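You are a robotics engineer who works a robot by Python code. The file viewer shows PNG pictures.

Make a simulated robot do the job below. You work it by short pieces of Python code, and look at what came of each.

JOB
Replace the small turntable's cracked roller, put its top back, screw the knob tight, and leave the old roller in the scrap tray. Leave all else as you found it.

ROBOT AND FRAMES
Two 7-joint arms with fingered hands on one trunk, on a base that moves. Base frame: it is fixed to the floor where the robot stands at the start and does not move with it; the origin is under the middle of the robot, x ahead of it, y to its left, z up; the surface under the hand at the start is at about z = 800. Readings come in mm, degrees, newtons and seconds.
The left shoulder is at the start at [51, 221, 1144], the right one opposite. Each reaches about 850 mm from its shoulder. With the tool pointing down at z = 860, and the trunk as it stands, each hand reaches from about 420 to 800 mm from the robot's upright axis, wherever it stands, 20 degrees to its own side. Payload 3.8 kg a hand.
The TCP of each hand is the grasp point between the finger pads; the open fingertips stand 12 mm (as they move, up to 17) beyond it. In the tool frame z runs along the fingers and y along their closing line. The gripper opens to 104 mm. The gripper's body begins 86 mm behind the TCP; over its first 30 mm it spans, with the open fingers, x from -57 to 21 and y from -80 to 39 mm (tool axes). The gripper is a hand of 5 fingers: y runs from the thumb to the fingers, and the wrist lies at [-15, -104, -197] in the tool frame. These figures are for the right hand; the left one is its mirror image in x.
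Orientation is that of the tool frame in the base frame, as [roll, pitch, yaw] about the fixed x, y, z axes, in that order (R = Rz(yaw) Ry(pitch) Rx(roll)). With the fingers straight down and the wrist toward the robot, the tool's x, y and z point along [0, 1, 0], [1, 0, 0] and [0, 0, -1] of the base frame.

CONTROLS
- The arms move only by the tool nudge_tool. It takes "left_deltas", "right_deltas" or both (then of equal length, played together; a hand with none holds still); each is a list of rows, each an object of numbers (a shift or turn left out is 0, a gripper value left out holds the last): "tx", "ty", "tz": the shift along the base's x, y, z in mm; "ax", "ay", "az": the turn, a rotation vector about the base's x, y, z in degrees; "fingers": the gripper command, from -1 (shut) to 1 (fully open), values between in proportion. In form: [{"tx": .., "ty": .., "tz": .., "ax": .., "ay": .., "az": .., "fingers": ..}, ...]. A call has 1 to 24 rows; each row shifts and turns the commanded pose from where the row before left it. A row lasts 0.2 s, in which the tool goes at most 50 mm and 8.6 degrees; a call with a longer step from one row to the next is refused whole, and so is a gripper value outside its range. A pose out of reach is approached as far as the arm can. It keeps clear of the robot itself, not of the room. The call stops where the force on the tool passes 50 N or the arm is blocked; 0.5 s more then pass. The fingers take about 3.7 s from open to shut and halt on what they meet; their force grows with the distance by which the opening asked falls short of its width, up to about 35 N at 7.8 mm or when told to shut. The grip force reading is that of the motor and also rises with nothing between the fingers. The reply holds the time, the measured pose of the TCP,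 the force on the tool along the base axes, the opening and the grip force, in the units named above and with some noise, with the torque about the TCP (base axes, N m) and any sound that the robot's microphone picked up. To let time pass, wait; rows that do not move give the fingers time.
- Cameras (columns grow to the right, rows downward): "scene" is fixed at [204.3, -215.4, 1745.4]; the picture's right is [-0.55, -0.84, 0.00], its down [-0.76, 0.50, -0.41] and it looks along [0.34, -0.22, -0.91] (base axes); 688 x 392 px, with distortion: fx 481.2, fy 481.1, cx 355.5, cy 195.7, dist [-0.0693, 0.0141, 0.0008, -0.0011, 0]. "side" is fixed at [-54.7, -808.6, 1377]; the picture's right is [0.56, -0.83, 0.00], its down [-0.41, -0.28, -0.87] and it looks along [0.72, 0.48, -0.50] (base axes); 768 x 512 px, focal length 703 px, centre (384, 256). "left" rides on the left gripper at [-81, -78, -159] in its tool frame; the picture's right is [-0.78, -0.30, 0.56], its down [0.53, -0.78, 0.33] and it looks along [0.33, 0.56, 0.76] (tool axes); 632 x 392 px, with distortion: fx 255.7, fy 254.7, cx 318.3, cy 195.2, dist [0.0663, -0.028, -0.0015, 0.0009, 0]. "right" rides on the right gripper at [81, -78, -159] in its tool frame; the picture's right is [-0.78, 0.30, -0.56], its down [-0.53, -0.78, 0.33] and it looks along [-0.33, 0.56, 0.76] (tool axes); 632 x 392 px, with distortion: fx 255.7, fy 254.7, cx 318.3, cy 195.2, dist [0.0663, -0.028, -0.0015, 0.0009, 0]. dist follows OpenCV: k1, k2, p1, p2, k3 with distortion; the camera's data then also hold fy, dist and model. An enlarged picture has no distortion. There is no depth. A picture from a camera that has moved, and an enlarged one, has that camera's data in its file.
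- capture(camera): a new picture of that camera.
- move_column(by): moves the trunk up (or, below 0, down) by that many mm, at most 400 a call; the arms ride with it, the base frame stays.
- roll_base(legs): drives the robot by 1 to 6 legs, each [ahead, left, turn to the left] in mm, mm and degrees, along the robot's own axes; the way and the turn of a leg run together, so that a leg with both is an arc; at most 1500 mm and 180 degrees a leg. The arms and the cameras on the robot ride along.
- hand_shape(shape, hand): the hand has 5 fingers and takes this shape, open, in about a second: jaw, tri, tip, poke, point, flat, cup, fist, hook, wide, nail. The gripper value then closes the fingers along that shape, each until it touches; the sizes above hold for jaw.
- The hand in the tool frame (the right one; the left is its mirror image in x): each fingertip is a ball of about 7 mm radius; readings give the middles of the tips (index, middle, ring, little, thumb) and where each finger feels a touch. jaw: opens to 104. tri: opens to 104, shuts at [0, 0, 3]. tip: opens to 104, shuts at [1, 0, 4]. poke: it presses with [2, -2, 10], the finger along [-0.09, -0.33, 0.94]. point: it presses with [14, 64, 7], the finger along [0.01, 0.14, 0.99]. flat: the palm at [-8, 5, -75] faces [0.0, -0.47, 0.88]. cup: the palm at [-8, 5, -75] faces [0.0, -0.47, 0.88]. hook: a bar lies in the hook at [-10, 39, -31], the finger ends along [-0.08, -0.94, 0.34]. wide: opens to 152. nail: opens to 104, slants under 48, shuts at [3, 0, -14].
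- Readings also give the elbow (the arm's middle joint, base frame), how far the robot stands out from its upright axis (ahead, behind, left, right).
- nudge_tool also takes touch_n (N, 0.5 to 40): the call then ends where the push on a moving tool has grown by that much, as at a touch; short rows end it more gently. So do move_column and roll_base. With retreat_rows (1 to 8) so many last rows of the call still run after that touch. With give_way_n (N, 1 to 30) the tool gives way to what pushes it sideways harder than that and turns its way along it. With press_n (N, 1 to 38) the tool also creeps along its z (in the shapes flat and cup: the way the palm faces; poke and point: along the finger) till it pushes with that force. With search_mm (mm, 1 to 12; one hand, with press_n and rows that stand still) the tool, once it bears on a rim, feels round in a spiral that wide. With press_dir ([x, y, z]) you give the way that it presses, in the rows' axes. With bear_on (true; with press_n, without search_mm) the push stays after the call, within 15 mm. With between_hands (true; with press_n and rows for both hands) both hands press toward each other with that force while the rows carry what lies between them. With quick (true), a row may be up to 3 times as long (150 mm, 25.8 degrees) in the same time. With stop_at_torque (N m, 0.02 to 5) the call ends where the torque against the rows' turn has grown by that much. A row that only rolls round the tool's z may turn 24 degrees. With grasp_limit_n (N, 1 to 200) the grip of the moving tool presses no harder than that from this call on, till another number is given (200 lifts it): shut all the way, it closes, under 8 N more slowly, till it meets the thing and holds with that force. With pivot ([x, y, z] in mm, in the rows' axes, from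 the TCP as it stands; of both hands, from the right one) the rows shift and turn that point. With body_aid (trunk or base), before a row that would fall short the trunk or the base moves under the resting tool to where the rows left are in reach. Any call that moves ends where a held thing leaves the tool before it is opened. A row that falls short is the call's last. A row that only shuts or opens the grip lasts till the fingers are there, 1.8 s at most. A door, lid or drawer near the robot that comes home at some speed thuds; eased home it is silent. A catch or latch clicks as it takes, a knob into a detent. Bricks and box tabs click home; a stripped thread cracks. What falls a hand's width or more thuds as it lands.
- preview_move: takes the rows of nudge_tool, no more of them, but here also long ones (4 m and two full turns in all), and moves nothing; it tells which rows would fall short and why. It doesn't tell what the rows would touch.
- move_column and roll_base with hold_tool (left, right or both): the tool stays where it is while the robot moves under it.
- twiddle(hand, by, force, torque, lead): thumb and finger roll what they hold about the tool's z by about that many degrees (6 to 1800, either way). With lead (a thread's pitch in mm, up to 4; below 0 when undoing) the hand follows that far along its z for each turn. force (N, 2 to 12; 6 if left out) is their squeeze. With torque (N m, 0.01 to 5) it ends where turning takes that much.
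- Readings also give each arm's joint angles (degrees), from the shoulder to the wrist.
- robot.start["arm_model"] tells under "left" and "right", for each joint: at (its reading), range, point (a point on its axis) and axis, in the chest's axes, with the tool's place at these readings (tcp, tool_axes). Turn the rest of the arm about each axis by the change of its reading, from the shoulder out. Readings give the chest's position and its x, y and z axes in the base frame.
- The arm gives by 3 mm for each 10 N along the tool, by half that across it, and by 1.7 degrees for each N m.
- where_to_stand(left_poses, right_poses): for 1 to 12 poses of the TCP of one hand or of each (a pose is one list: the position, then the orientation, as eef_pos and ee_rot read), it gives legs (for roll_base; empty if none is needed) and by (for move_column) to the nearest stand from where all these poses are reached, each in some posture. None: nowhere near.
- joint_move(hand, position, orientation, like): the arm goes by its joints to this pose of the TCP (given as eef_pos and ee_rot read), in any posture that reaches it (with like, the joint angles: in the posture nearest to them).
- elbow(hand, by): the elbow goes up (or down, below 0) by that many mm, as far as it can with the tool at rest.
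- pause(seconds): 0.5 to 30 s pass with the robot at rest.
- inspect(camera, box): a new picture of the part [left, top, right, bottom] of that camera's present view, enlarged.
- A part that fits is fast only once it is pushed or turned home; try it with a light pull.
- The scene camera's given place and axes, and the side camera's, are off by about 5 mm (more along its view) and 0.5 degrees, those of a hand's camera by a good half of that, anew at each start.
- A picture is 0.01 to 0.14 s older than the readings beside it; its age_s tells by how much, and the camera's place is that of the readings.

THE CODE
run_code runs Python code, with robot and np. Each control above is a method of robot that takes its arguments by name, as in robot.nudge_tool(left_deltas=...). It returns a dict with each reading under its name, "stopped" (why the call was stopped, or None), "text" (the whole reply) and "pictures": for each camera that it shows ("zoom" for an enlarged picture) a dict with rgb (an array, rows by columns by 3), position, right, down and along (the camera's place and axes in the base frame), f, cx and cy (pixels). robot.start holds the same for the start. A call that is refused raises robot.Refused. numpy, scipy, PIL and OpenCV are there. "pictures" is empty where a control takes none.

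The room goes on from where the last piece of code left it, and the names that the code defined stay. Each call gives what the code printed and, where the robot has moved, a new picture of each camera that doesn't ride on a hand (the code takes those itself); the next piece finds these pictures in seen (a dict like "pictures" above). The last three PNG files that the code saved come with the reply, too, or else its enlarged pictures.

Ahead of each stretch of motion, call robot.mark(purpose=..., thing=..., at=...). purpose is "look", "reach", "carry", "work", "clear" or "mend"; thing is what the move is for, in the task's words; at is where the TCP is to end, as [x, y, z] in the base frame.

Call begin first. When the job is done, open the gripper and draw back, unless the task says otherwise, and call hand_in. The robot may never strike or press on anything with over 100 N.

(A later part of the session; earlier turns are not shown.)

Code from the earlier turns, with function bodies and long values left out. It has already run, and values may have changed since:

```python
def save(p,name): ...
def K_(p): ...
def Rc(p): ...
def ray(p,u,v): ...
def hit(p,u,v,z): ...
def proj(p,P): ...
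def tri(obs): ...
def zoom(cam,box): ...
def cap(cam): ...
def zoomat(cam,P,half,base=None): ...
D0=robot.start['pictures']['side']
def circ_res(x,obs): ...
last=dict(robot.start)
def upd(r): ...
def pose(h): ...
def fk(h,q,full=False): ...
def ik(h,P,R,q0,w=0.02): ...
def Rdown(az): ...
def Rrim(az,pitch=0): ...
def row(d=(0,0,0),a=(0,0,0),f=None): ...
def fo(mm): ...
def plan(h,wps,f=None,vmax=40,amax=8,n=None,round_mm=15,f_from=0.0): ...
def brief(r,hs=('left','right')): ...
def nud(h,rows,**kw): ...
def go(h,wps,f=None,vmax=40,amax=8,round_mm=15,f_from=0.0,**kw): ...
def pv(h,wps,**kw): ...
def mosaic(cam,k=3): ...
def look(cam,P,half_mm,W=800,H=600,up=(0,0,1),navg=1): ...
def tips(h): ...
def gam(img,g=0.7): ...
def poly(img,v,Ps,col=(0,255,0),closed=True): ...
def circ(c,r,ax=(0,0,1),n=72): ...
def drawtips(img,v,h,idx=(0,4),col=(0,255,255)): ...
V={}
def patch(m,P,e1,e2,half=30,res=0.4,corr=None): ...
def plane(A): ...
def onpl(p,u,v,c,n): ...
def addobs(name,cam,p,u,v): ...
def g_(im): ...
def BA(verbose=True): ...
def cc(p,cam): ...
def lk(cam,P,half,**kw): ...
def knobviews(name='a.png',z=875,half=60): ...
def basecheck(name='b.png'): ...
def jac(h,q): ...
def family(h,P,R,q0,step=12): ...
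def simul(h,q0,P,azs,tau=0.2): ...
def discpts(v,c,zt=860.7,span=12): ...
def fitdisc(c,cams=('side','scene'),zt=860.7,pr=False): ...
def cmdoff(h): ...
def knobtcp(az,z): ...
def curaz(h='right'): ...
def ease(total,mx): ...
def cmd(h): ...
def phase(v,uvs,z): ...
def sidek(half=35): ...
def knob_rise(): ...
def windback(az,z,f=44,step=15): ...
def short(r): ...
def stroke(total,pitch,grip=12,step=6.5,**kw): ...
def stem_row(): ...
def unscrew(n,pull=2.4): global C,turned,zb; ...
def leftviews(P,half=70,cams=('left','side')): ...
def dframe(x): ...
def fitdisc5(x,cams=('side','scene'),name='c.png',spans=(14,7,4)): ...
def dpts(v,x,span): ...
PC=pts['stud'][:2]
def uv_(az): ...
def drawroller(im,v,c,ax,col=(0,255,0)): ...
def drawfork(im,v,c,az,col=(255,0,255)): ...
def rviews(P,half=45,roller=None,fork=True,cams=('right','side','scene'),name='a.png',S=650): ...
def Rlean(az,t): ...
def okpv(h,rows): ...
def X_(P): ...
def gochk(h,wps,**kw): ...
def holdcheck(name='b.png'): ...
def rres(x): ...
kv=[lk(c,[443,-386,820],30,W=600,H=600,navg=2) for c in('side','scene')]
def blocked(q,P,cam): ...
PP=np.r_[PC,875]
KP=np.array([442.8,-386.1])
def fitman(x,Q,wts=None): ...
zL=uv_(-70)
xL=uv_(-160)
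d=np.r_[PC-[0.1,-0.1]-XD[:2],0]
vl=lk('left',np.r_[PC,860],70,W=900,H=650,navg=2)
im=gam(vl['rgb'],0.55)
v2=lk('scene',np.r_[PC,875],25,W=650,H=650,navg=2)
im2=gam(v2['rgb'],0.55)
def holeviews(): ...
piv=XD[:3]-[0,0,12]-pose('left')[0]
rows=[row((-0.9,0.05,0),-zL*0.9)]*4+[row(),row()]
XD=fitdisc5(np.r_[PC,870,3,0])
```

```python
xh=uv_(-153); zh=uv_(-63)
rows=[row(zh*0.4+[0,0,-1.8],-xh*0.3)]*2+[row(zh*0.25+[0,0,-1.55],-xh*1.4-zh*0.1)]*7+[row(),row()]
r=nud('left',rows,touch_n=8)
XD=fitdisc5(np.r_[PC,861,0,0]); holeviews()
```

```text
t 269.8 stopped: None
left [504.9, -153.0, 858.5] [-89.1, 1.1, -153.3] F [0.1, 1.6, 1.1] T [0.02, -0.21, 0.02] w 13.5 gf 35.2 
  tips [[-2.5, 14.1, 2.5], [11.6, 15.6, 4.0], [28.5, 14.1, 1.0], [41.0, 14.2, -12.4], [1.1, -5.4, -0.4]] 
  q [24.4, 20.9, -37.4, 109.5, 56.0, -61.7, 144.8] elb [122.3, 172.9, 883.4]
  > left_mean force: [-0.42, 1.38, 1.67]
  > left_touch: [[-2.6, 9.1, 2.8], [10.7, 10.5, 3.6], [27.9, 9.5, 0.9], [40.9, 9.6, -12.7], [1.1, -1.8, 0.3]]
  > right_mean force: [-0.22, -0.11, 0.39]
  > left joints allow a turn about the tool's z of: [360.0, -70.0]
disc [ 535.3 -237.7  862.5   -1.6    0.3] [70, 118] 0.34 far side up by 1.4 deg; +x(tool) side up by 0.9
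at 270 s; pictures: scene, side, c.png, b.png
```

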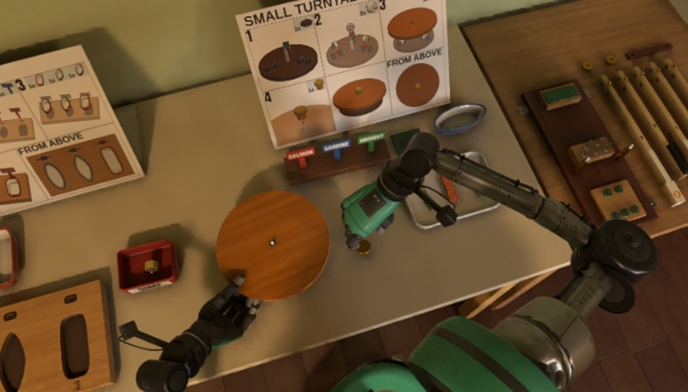

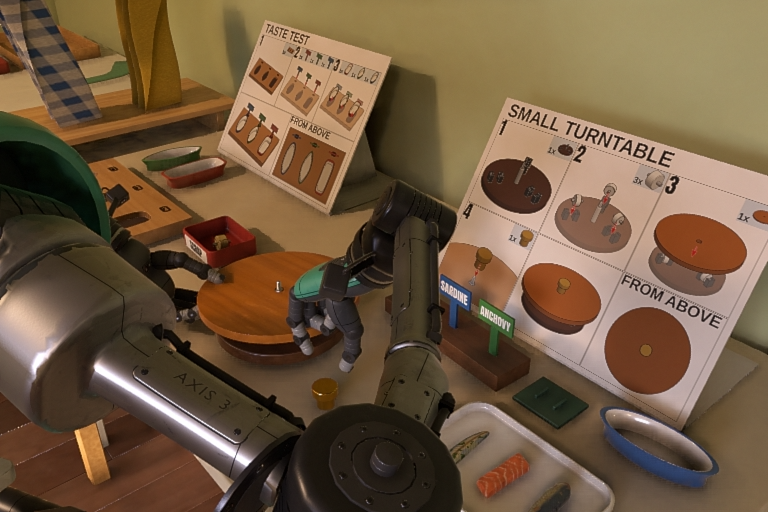

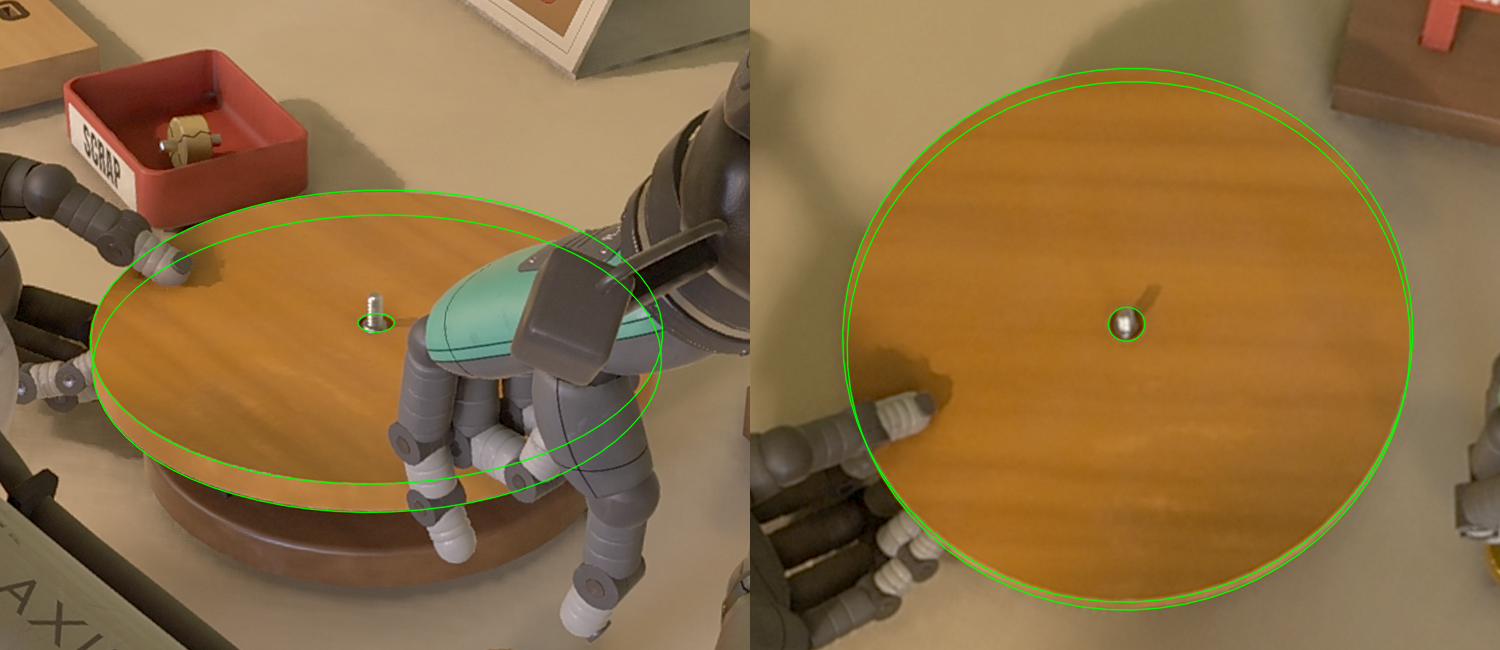

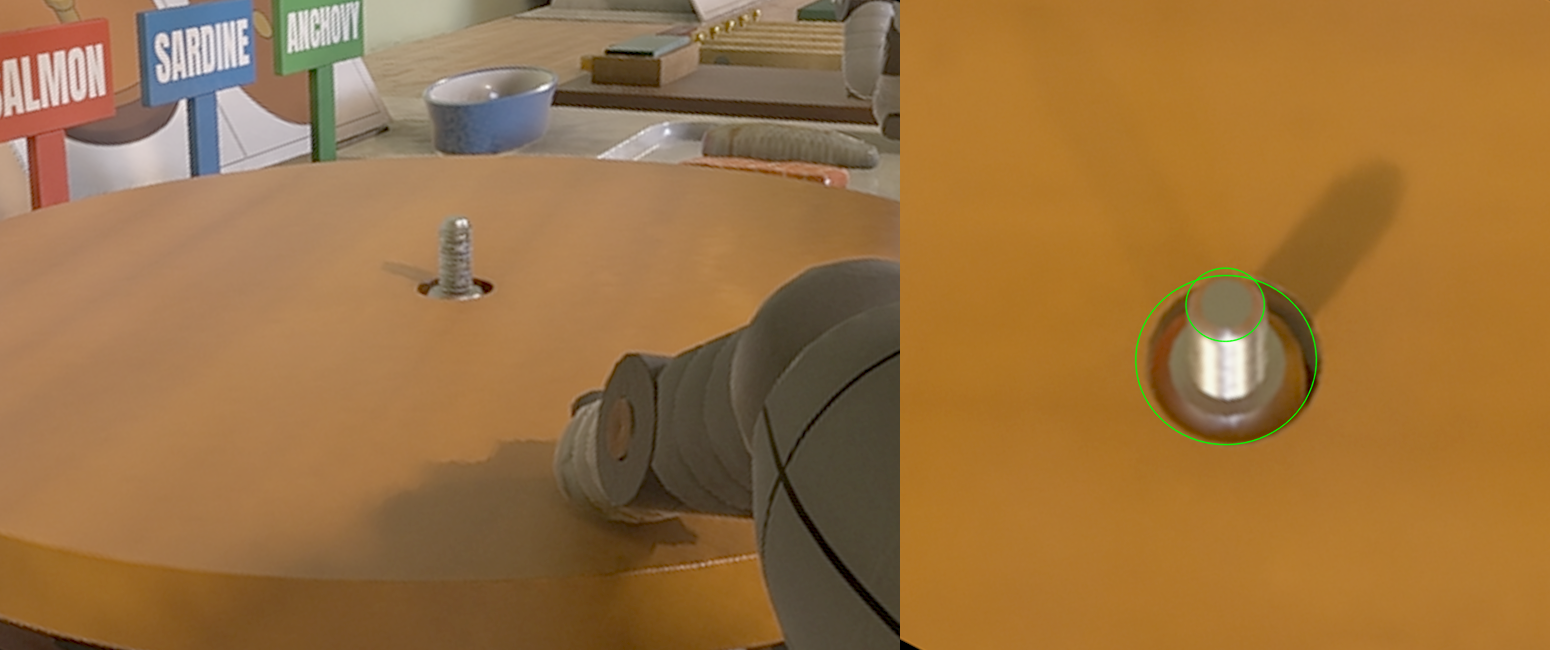

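```python
robot.mark(purpose='clear',thing="turntable's top",at=(pose('left')[0]-zh*90+[0,0,25]).tolist())
rows=[row(-zh*0.5+[0,0,1.5],f=fo(10)),row(-zh*0.5+[0,0,1.2],f=fo(22)),row(f=fo(22)),row(-zh*4),row(-zh*8),row(-zh*12),row(-zh*16),row(-zh*18+[0,0,4]),row(-zh*18+[0,0,9]),row(-zh*12+[0,0,8])]
ok,t=okpv('left',rows); assert ok,t
r=nud('left',rows[:3])
assert r['left_grip_width']>18
r=nud('left',rows[3:])
XD=fitdisc5(np.r_[PC,861,0,0]); holeviews()
```

```text
t 270.9 stopped: None
left [505.7, -152.3, 860.8] [-89.5, 0.8, -153.4] F [-0.2, 0.6, 0.6] T [0.03, 0.01, -0.02] w 23.9 gf 0.0 
  tips [[-0.8, 18.4, 3.7], [11.8, 16.8, 3.3], [27.3, 18.7, 1.3], [40.7, 18.2, -12.8], [0.7, -9.2, -0.2]] 
  q [24.8, 20.8, -37.3, 109.5, 56.0, -62.5, 145.4] elb [122.6, 170.0, 881.6]
  > left_touch: [-, [12.7, 37.8, -2.5], -, -, -]
  > left joints allow a turn about the tool's z of: [360.0, -70.0]
t 272.8 stopped: None
left [466.6, -74.3, 881.1] [-89.5, 0.8, -153.3] F [-0.2, 0.3, 0.0] T [0.01, 0.0, -0.04] w 22.8 gf 0.0 
  tips [[-4.8, 18.5, 4.5], [10.7, 17.6, 4.3], [27.3, 18.9, 0.2], [41.8, 20.7, -11.6], [-0.8, -19.0, 2.5]] 
  q [17.5, 34.6, -27.4, 120.5, 67.5, -63.6, 142.2] elb [72.2, 230.5, 905.2]
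  > left joints allow a turn about the tool's z of: [360.0, -100.0]
disc [ 535.  -237.9  860.8    0.3   -0. ] [75, 120] 0.33 far side up by -0.3 deg; +x(tool) side up by -0.1
at 273 s; pictures: scene, side, c.png, b.png
```

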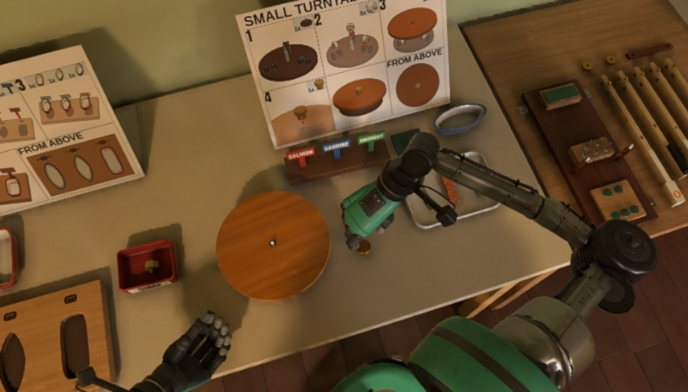

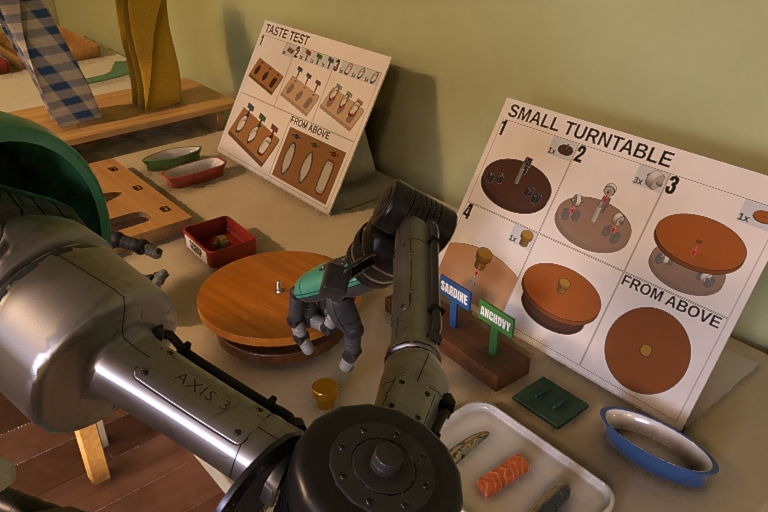

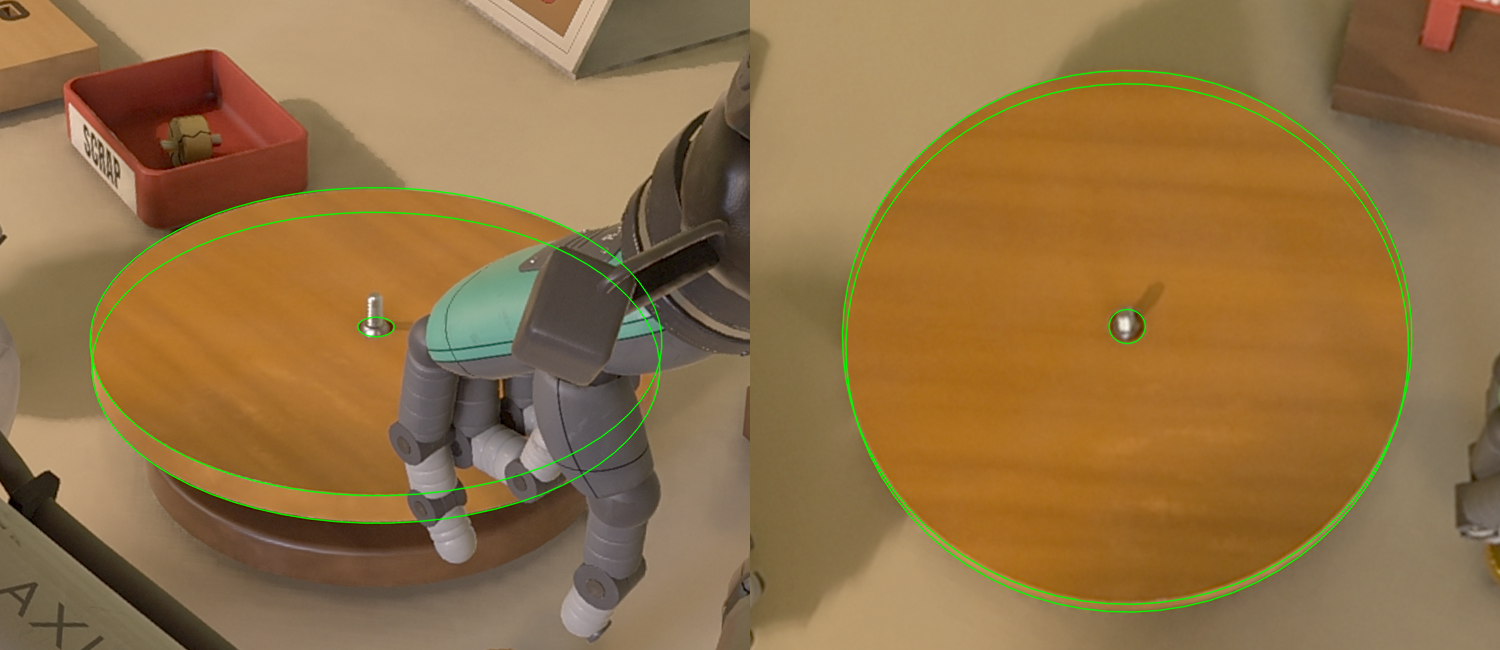

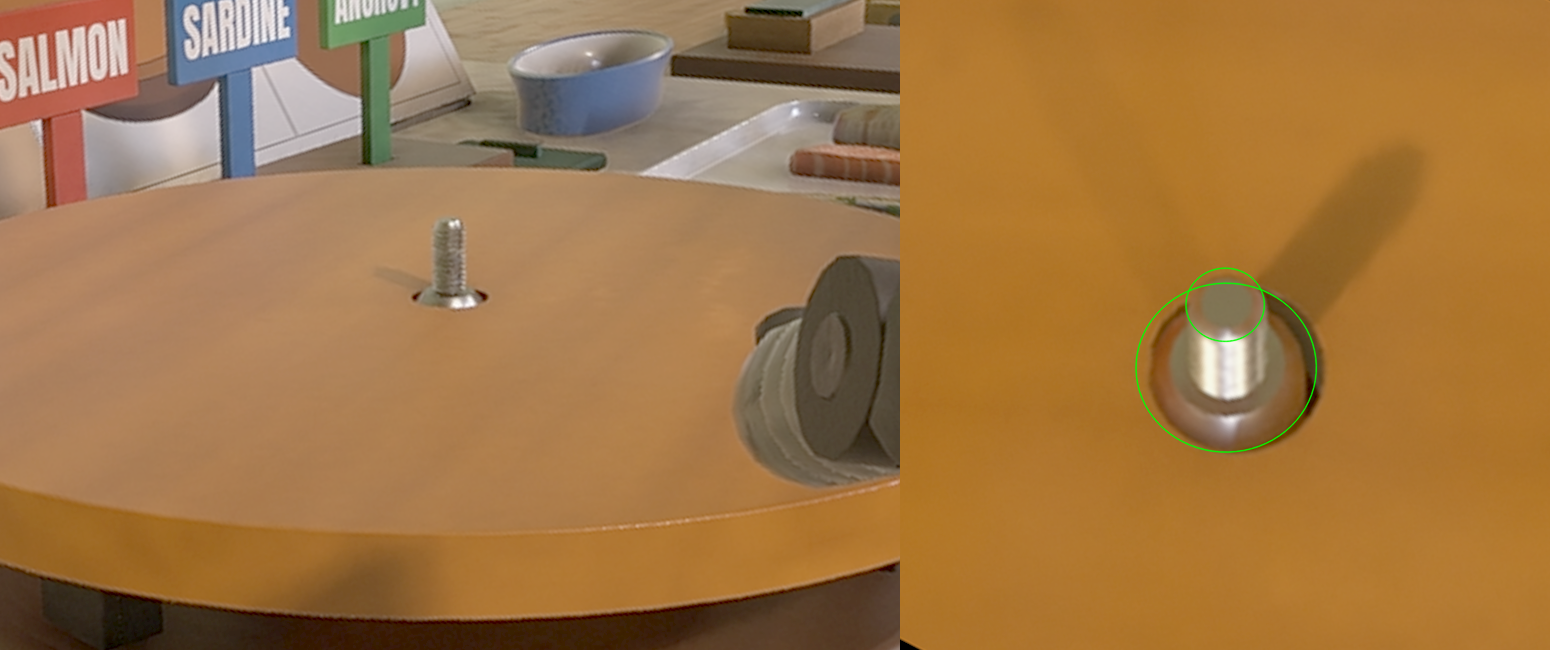

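```python
def track(h,q,way,n=10):
    for (Pa,aa),(Pb,ab) in zip(way[:-1],way[1:]):
        for s in np.linspace(0,1,n+1)[1:]: q,e=ik(h,np.array(Pa)+(np.array(Pb)-np.array(Pa))*s,Rdown(aa+(ab-aa)*s),q)
    return q,e
q0=np.array(last['right_joint angles']); P0=pose('right')[0]
fam=family('right',P0,Rdown(90),q0)
for zt in(1058,1010,970,940):
    qs=min(fam,key=lambda q:abs(fk('right',q,True)[2][3][2]-zt)); print('start',np.round(qs),np.round(fk('right',qs,True)[2][3]))
    qq,e=track('right',qs,[(P0,90),(np.r_[KP,826],90),(np.r_[KP,915],90),(np.r_[PC,915],140),(np.r_[PC,892],140)])
    q1=qq.copy()
    for az in range(140,-21,-10):
        qq,e=ik('right',np.r_[PC,892],Rdown(az),qq)
        if az%40==20: print('  ',az,np.round(qq),round(e,1),np.round(fk('right',qq,True)[2][3]),blocked(qq,PP,D0['position']))
    er,_=simul('right',q1,np.r_[PC,892],np.arange(140,-10.1,-7.5)); print('   lag error',np.linalg.norm(er,axis=1)[::6])
```

```text
start [-27.  69.  33. 122. 105. -76. -61.] [ 162. -646. 1056.]
   140 [ -60.  139.   48.   85.  149.  -74. -108.] 0.0 [ 392. -490. 1213.] 56
   100 [-48. 129.  38. 102. 148. -45. -76.] 0.0 [ 354. -542. 1232.] 45
   60 [-28. 141.  12. 119. 151.  -9. -39.] 0.0 [ 329. -507. 1315.] 72
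   20 [-36. 131.  29. 129.  53. -42.  85.] 0.0 [ 336. -541. 1270.] 61
   -20 [-44. 144.  39. 125.  64. -69. 123.] 0.0 [ 371. -478. 1278.] 85
   lag error [ 0.   0.2  0.5  0.7  0.8  0.7  0.9  2.5  2.7 12.4  7.8  3.5  1.4  0.6
  0.3  0.1  0. ]
start [-13.  58.  26. 122.  97. -87. -59.] [ 161. -622. 1000.]
   140 [  56.   34.  -35.   85.   91. -113.  -86.] 0.0 [ 365. -471.  994.] -16
   100 [ 42.  42. -24. 102.  85. -92. -52.] 0.0 [ 319. -519.  973.] 17
   60 [ 30.  46. -18. 119.  63. -80. -10.] 0.0 [ 278. -545.  959.] 9
   20 [ 27.  40. -21. 129.  31. -91.  32.] 0.0 [ 270. -521.  934.] -28
   -20 [  33.   27.  -31.  125.    4. -115.   62.] 0.0 [ 292. -456.  913.] 11
   lag error [0.  0.2 0.5 0.6 0.7 0.8 0.9 0.9 1.  1.  1.1 1.  1.  0.9 0.5 0.1 0. ]
start [ -8.  51.  25. 122.  92. -94. -58.] [ 162. -602.  970.]
   140 [  56.   34.  -35.   85.   91. -113.  -86.] 0.0 [ 365. -471.  994.] -16
   100 [ 42.  42. -24. 102.  85. -92. -52.] 0.0 [ 319. -519.  973.] 17
   60 [ 30.  46. -18. 119.  63. -80. -10.] 0.0 [ 278. -545.  959.] 9
   20 [ 27.  40. -21. 129.  31. -91.  32.] 0.0 [ 270. -521.  934.] -28
   -20 [  33.   27.  -31.  125.    4. -115.   62.] 0.0 [ 292. -456.  913.] 11
   lag error [0.  0.2 0.5 0.6 0.7 0.8 0.9 0.9 1.  1.  1.1 1.  1.  0.9 0.5 0.1 0. ]
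start [  -3.   44.   25.  122.   88. -101.  -58.] [ 167. -577.  942.]
   140 [  56.   34.  -35.   85.   91. -113.  -86.] 0.0 [ 365. -471.  994.] -16
   100 [ 42.  42. -24. 102.  85. -92. -52.] 0.0 [ 319. -519.  973.] 17
   60 [ 30.  46. -18. 119.  63. -80. -10.] 0.0 [ 278. -545.  959.] 9
   20 [ 27.  40. -21. 129.  31. -91.  32.] 0.0 [ 270. -521.  934.] -28
   -20 [  33.   27.  -31.  125.    4. -115.   62.] 0.0 [ 292. -456.  913.] 11
   lag error [0.  0.2 0.5 0.6 0.7 0.8 0.9 0.9 1.  1.  1.1 1.  1.  0.9 0.5 0.1 0. ]
at 273 s; pictures: none, as the robot has not moved
```

```python
cs=np.array([hit(kv[1],*uv,827.7)[:2] for uv in[(321,421),(398,391),(452,258),(240,410),(442,330)]])-KP
ph=np.degrees(np.angle(np.exp(12j*np.arctan2(cs[:,1],cs[:,0])).mean()))/12; azk=ph+15+30*np.round((92-ph-15)/30); print(ph,azk)
OFF=np.array([0.2,-1.6,0]); T=np.r_[KP,826.0]-Rdown(azk).apply(OFF)
robot.mark(purpose='reach',thing='knob',at=T.tolist())
r=upd(robot.hand_shape(shape='tri',hand='right'))
r=upd(robot.elbow(hand='right',by=-90)); brief(r,('right',))
co=cmdoff('right')*0.5
rows=plan('right',[(T+[0,0,25]-co,Rdown(azk)),(T-co,None)],f=fo(42),n=9,round_mm=4); ok,t=okpv('right',rows); assert ok,t
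r=nud('right',rows); print(T,cmd('right'))
rviews(np.r_[KP,822],half=45,fork=False,S=600)
```

```text
1.5039155160253708 106.50391551602537
t 274.9 stopped: None
right [440.7, -394.6, 881.2] [179.9, 0.1, 179.9] F [0.8, 0.5, -0.4] T [-0.01, 0.0, 0.02] w 96.9 gf 0.0 
  tips [[8.7, 56.7, 2.5], [-8.9, 58.6, 3.6], [-25.3, -6.4, -56.1], [-37.1, -8.0, -62.8], [0.1, -59.5, 0.5]] 
  q [-8.4, 51.3, 24.9, 122.1, 92.5, -93.4, -58.4] elb [162.9, -603.0, 973.1]
t 278.0 stopped: None
right [442.2, -382.1, 825.3] [-179.9, -0.1, -163.7] F [0.1, -0.8, 0.7] T [0.02, 0.0, -0.02] w 41.6 gf 0.1 
  tips [[8.7, 27.5, 4.1], [-9.5, 28.2, 4.3], [-25.3, -7.3, -54.4], [-36.0, -8.2, -62.1], [0.3, -28.9, 2.9]] 
  q [-1.5, 53.6, 9.2, 113.8, 92.1, -93.5, -75.1] elb [182.6, -602.3, 973.6]
  > right joints allow a turn about the tool's z of: [90.0, -130.0]
[ 442.5 -384.5  826. ] [ 442.5 -383.3  825.2]
at 278 s; pictures: scene, side, a.png
```

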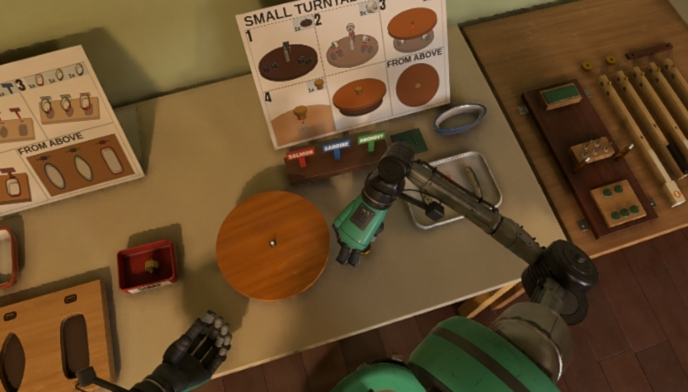

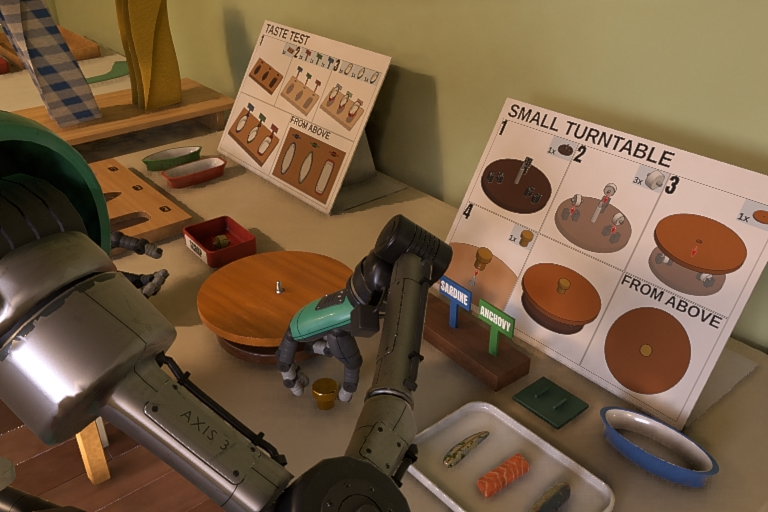

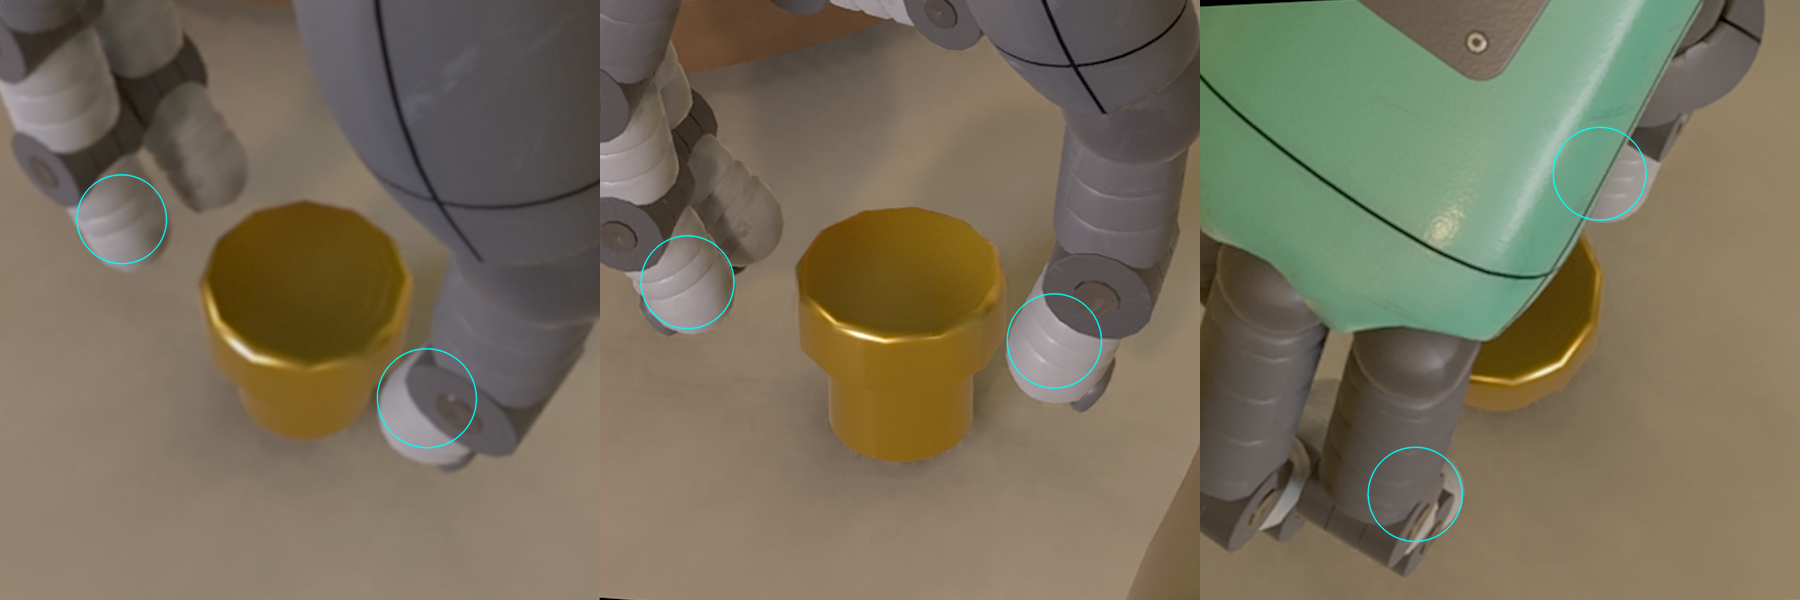

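```python
r=nud('right',[row((0.3,-1.6,1.2),f=fo(37)),row(f=-1)],grasp_limit_n=14)
assert r['right_grip_width']>17
p=pose('right')[0]; C=np.array([535.2,-237.3]); AZ1=122; T=knobtcp(AZ1,908)
robot.mark(purpose='carry',thing='knob',at=knobtcp(AZ1,892).tolist())
gochk('right',[(p+[0,0,75],None),(p+[25,40,100],Rdown(112)),(T+[-2,-3,14],Rdown(AZ1)),(T,None)],vmax=26,round_mm=10)
def kviews(z=880,half=40,cams=('left','side','right'),zb=None,name='a.png'):
    ims=[]
    for c in cams:
        v=lk(c,[C[0],C[1],z],half,W=600,H=600,navg=3); V[c]=v; im=gam(v['rgb'],0.6); poly(im,v,circ([C[0],C[1],874.5],3)); poly(im,v,circ([C[0],C[1],860.7],7))
        if zb: poly(im,v,circ([C[0],C[1],zb],11),(0,255,255)); poly(im,v,circ([C[0],C[1],zb+28],16),(0,255,255))
        ims.append(im)
    save(np.hstack(ims),name)
kviews(888,zb=882)
```

```text
t 279.7 stopped: None
right [441.1, -385.0, 825.7] [-179.9, -0.1, -163.7] F [-1.1, -0.7, 1.3] T [0.02, 0.0, 0.01] w 25.0 gf 8.9 
  tips [[8.0, 18.8, 4.2], [-7.9, 19.6, 3.9], [-25.4, -6.6, -60.1], [-36.7, -7.2, -66.1], [-0.4, -20.1, 2.6]] 
  q [-1.9, 53.7, 9.9, 113.9, 92.4, -93.7, -75.2] elb [186.0, -603.2, 974.4]
  > right_touch: [[6.1, 14.4, 3.9], [-7.0, 15.8, 3.8], -, -, [-0.9, -15.5, 2.0]]
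  > right joints allow a turn about the tool's z of: [90.0, -130.0]
t 282.7 stopped: None
right [538.1, -238.3, 908.8] [179.7, 0.0, -148.0] F [0.1, 1.2, -0.5] T [0.0, 0.0, 0.04] w 25.0 gf 14.0 
  tips [[9.3, 18.8, 4.3], [-8.5, 20.3, 3.7], [-25.6, -4.1, -65.6], [-37.5, -5.4, -71.1], [0.0, -19.7, 3.2]] 
  q [55.5, 41.8, -35.6, 91.6, 95.6, -100.9, -70.5] elb [355.7, -505.7, 1006.2]
  > right_touch: [[6.9, 13.5, 3.6], [-7.5, 15.5, 4.7], -, -, [-0.9, -14.5, 2.9]]
  > right joints allow a turn about the tool's z of: [220.0, -110.0]
at 283 s; pictures: scene, side, a.png
```

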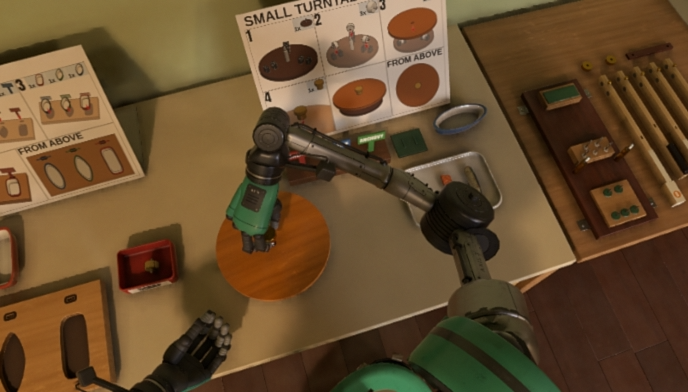

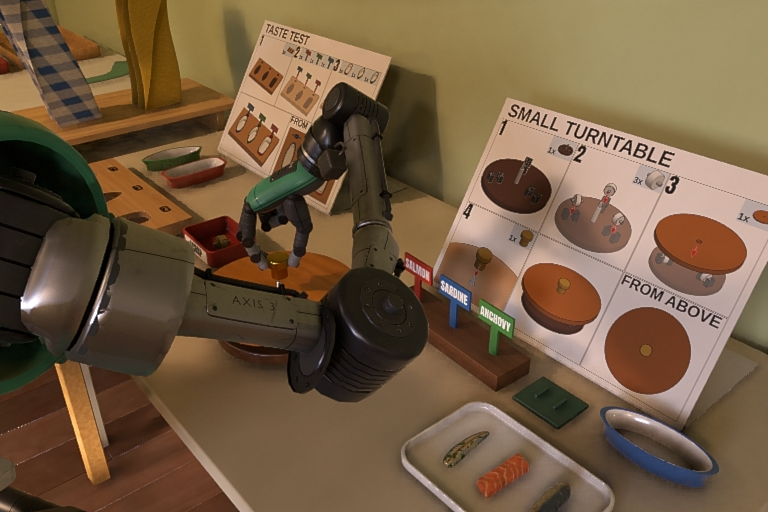

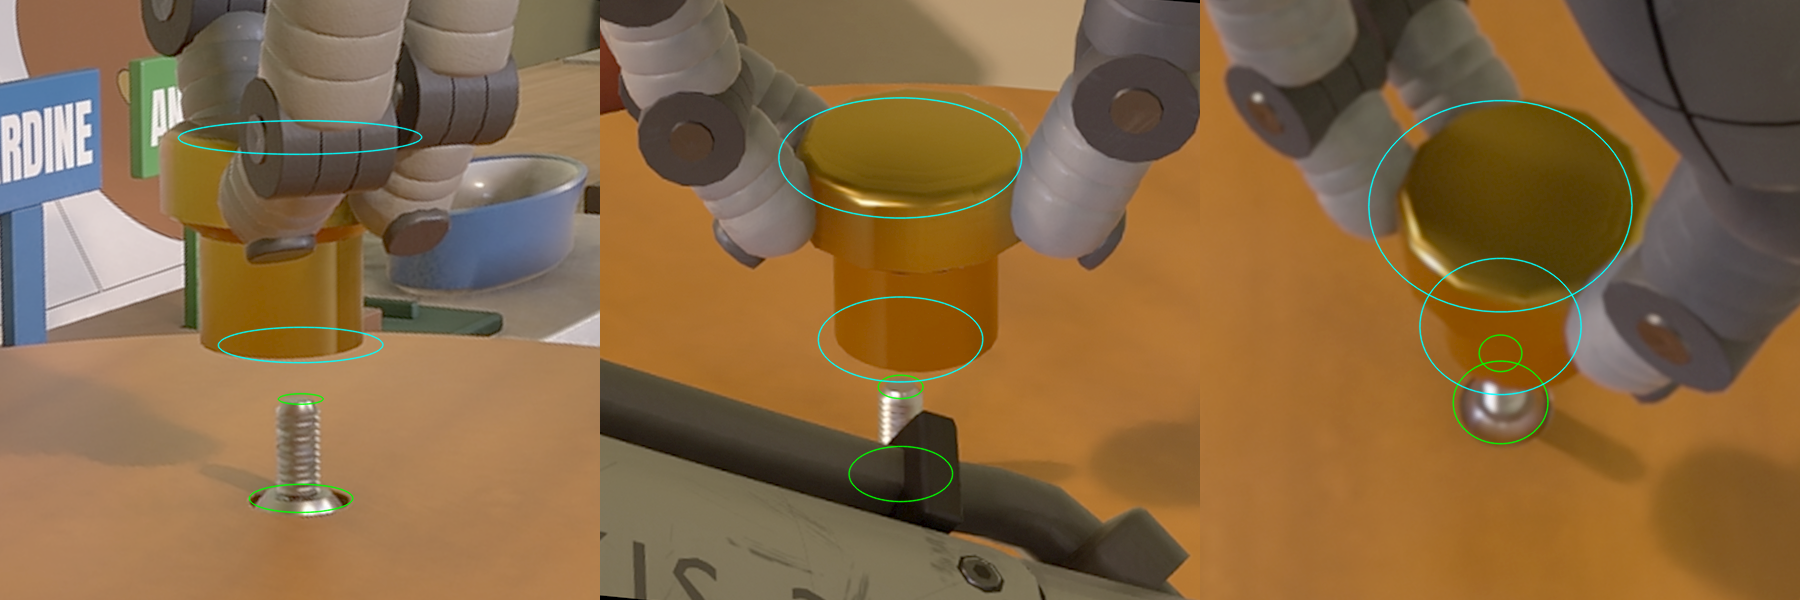

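```python
def lat(dl,ds,scale):
    return np.linalg.solve(np.array([V['left']['right'][:2],V['side']['right'][:2]]),np.array([dl,ds])/scale)
e=lat(-16.5,16,7.5); print(e,cmdoff('right'))
d=np.r_[-e,0]
r=nud('right',[row(d*0.6+[0,0,-1.5]),row(d*0.4+[0,0,-2]),row((0,0,-2))])
kviews(880,half=30,zb=877)
```

```text
[ 2.4 -0.7] [-2.1  2.5  0.3]
t 283.8 stopped: None
right [534.4, -236.4, 903.1] [179.7, 0.1, -148.1] F [-0.7, -0.9, -1.2] T [-0.02, 0.01, 0.0] w 25.2 gf 14.2 
  tips [[9.3, 18.8, 4.3], [-8.5, 20.3, 3.7], [-25.6, -4.1, -65.6], [-37.5, -5.4, -71.1], [1.0, -20.7, 2.3]] 
  q [54.4, 42.0, -35.7, 92.4, 95.2, -100.0, -70.6] elb [350.4, -509.7, 1003.5]
  > right_touch: [[7.2, 14.4, 4.1], [-6.8, 16.3, 4.1], -, -, [-1.4, -15.5, 3.4]]
  > right joints allow a turn about the tool's z of: [220.0, -110.0]
at 284 s; pictures: scene, side, a.png
```

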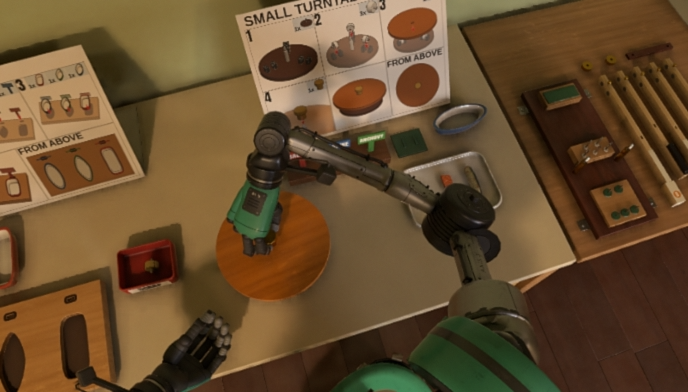

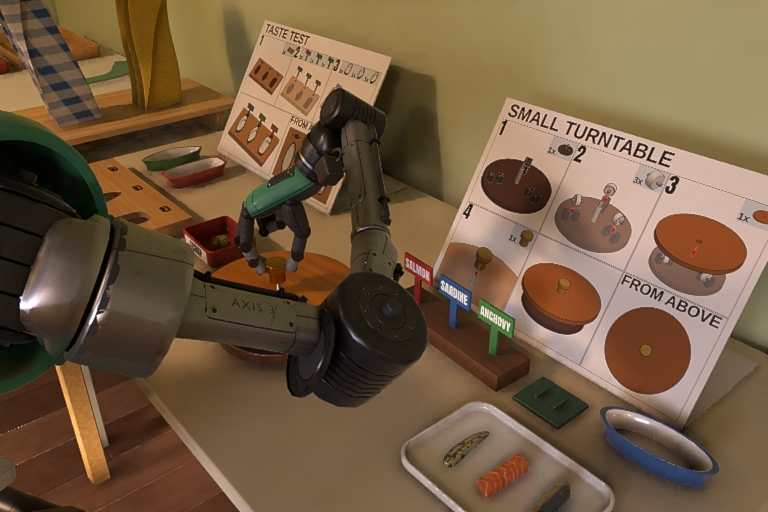

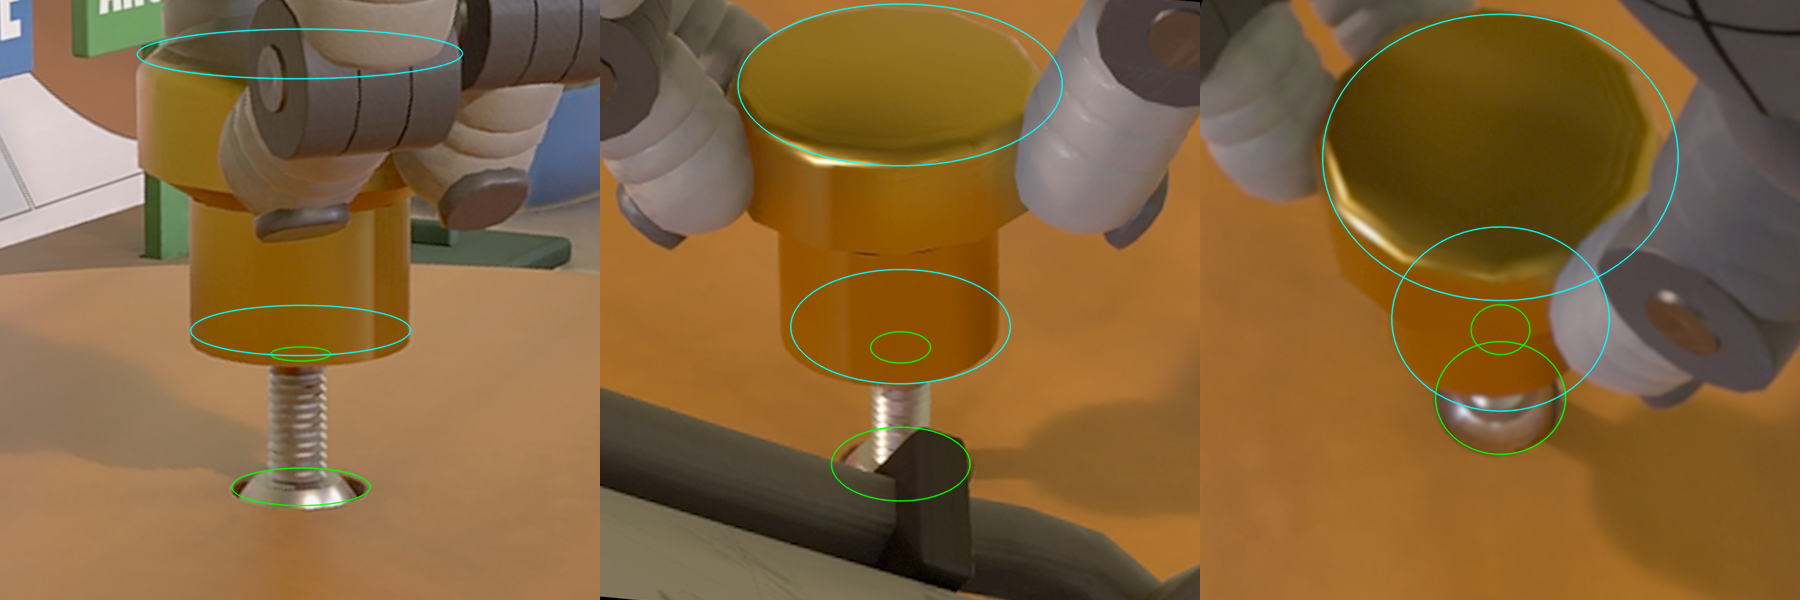

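```python
e=lat(2,-11,10); print(e,cmdoff('right')); d=np.r_[-0.75*e,0]
r=nud('right',[row(d+[0,0,-0.6])]+[row((0,0,-1.4))]*9,touch_n=3.5); print(cmd('right'))
kviews(878,half=30,zb=866)
```

```text
[-0.4  1.1] [-0.5  1.7 -0. ]
t 285.4 stopped: stopped in row 5 (right hand): the force on the tool changed by as much as was asked; the commanded pose now lies on the row's line, as far along as the tool got
right [535.8, -236.9, 900.7] [179.7, 0.1, -148.0] F [0.2, 0.3, 0.9] T [0.01, 0.02, 0.01] w 25.8 gf 14.0 
  tips [[9.3, 19.0, 4.0], [-8.9, 19.7, 2.8], [-25.6, -4.1, -65.6], [-37.5, -5.4, -71.1], [1.0, -20.7, 2.3]] 
  q [54.4, 41.8, -35.8, 92.0, 95.0, -99.9, -70.8] elb [349.3, -505.4, 1003.9]
  > right_touch: [[7.3, 13.7, 3.7], [-6.4, 15.8, 4.2], -, -, [-1.0, -14.9, 3.4]]
  > right joints allow a turn about the tool's z of: [220.0, -110.0]
  > stopped in row 5 (right hand): the force on the tool changed by as much as was asked; the commanded pose now lies on the row's line, as far along as the tool got
[ 534.2 -235.8  901. ]
at 285 s; pictures: scene, side, a.png
```

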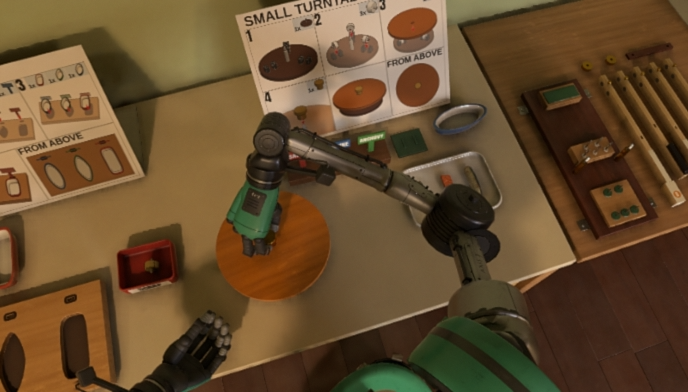

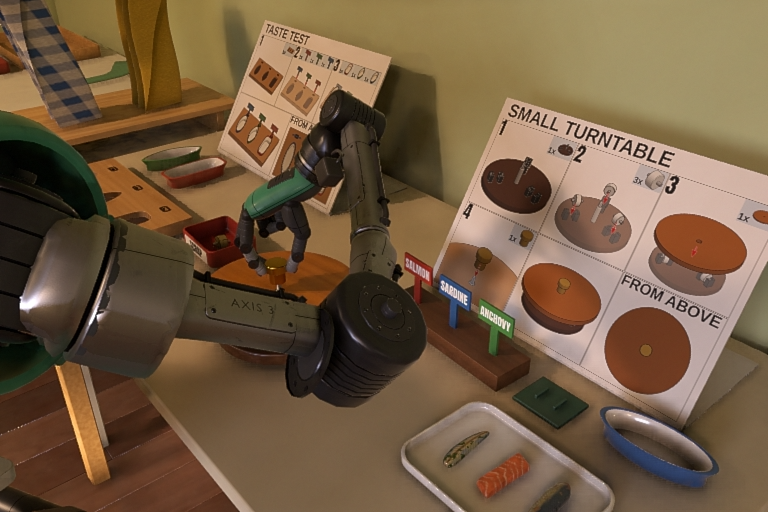

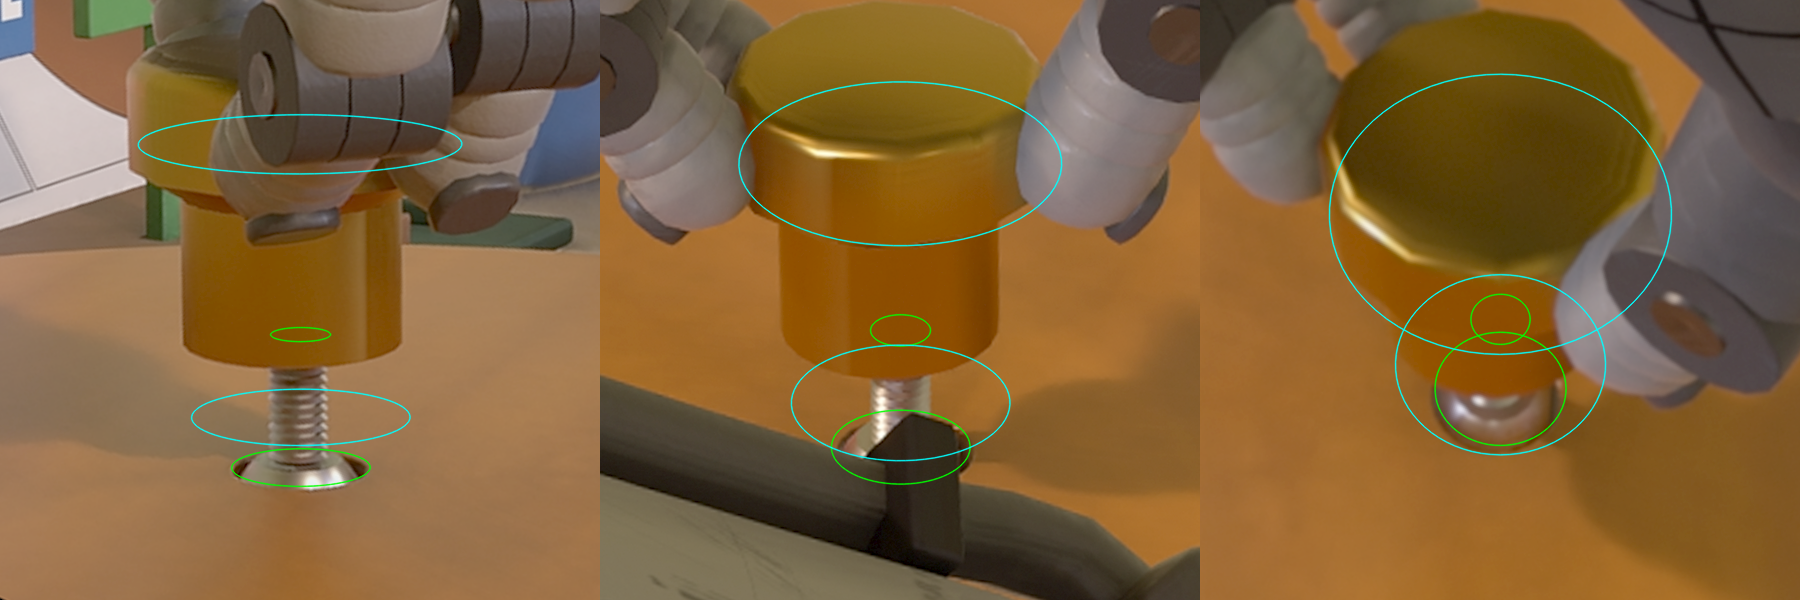

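```python
e=lat(-6.5,-11.5,10); print(e,cmdoff('right')); d=np.r_[-e,0]
r=nud('right',[row(d/3)]*3); print(cmd('right'))
kviews(878,half=30,zb=874)
```

```text
[0.3 1.9] [-1.6  1.1  0.3]
t 286.0 stopped: None
right [534.5, -238.2, 902.8] [179.7, 0.1, -148.0] F [1.0, -1.1, -1.3] T [0.0, -0.02, -0.03] w 25.8 gf 13.9 
  tips [[9.3, 19.0, 4.0], [-8.9, 19.7, 2.8], [-25.6, -4.1, -65.6], [-37.5, -5.4, -71.1], [1.0, -20.7, 2.3]] 
  q [54.2, 42.1, -35.6, 92.3, 95.1, -100.0, -70.8] elb [350.4, -509.0, 1004.0]
  > right_touch: [[7.1, 13.5, 4.1], [-7.2, 14.6, 3.8], -, -, [-1.2, -15.3, 3.0]]
  > right joints allow a turn about the tool's z of: [220.0, -110.0]
[ 534.  -237.6  901. ]
at 286 s; pictures: scene, side, a.png
```

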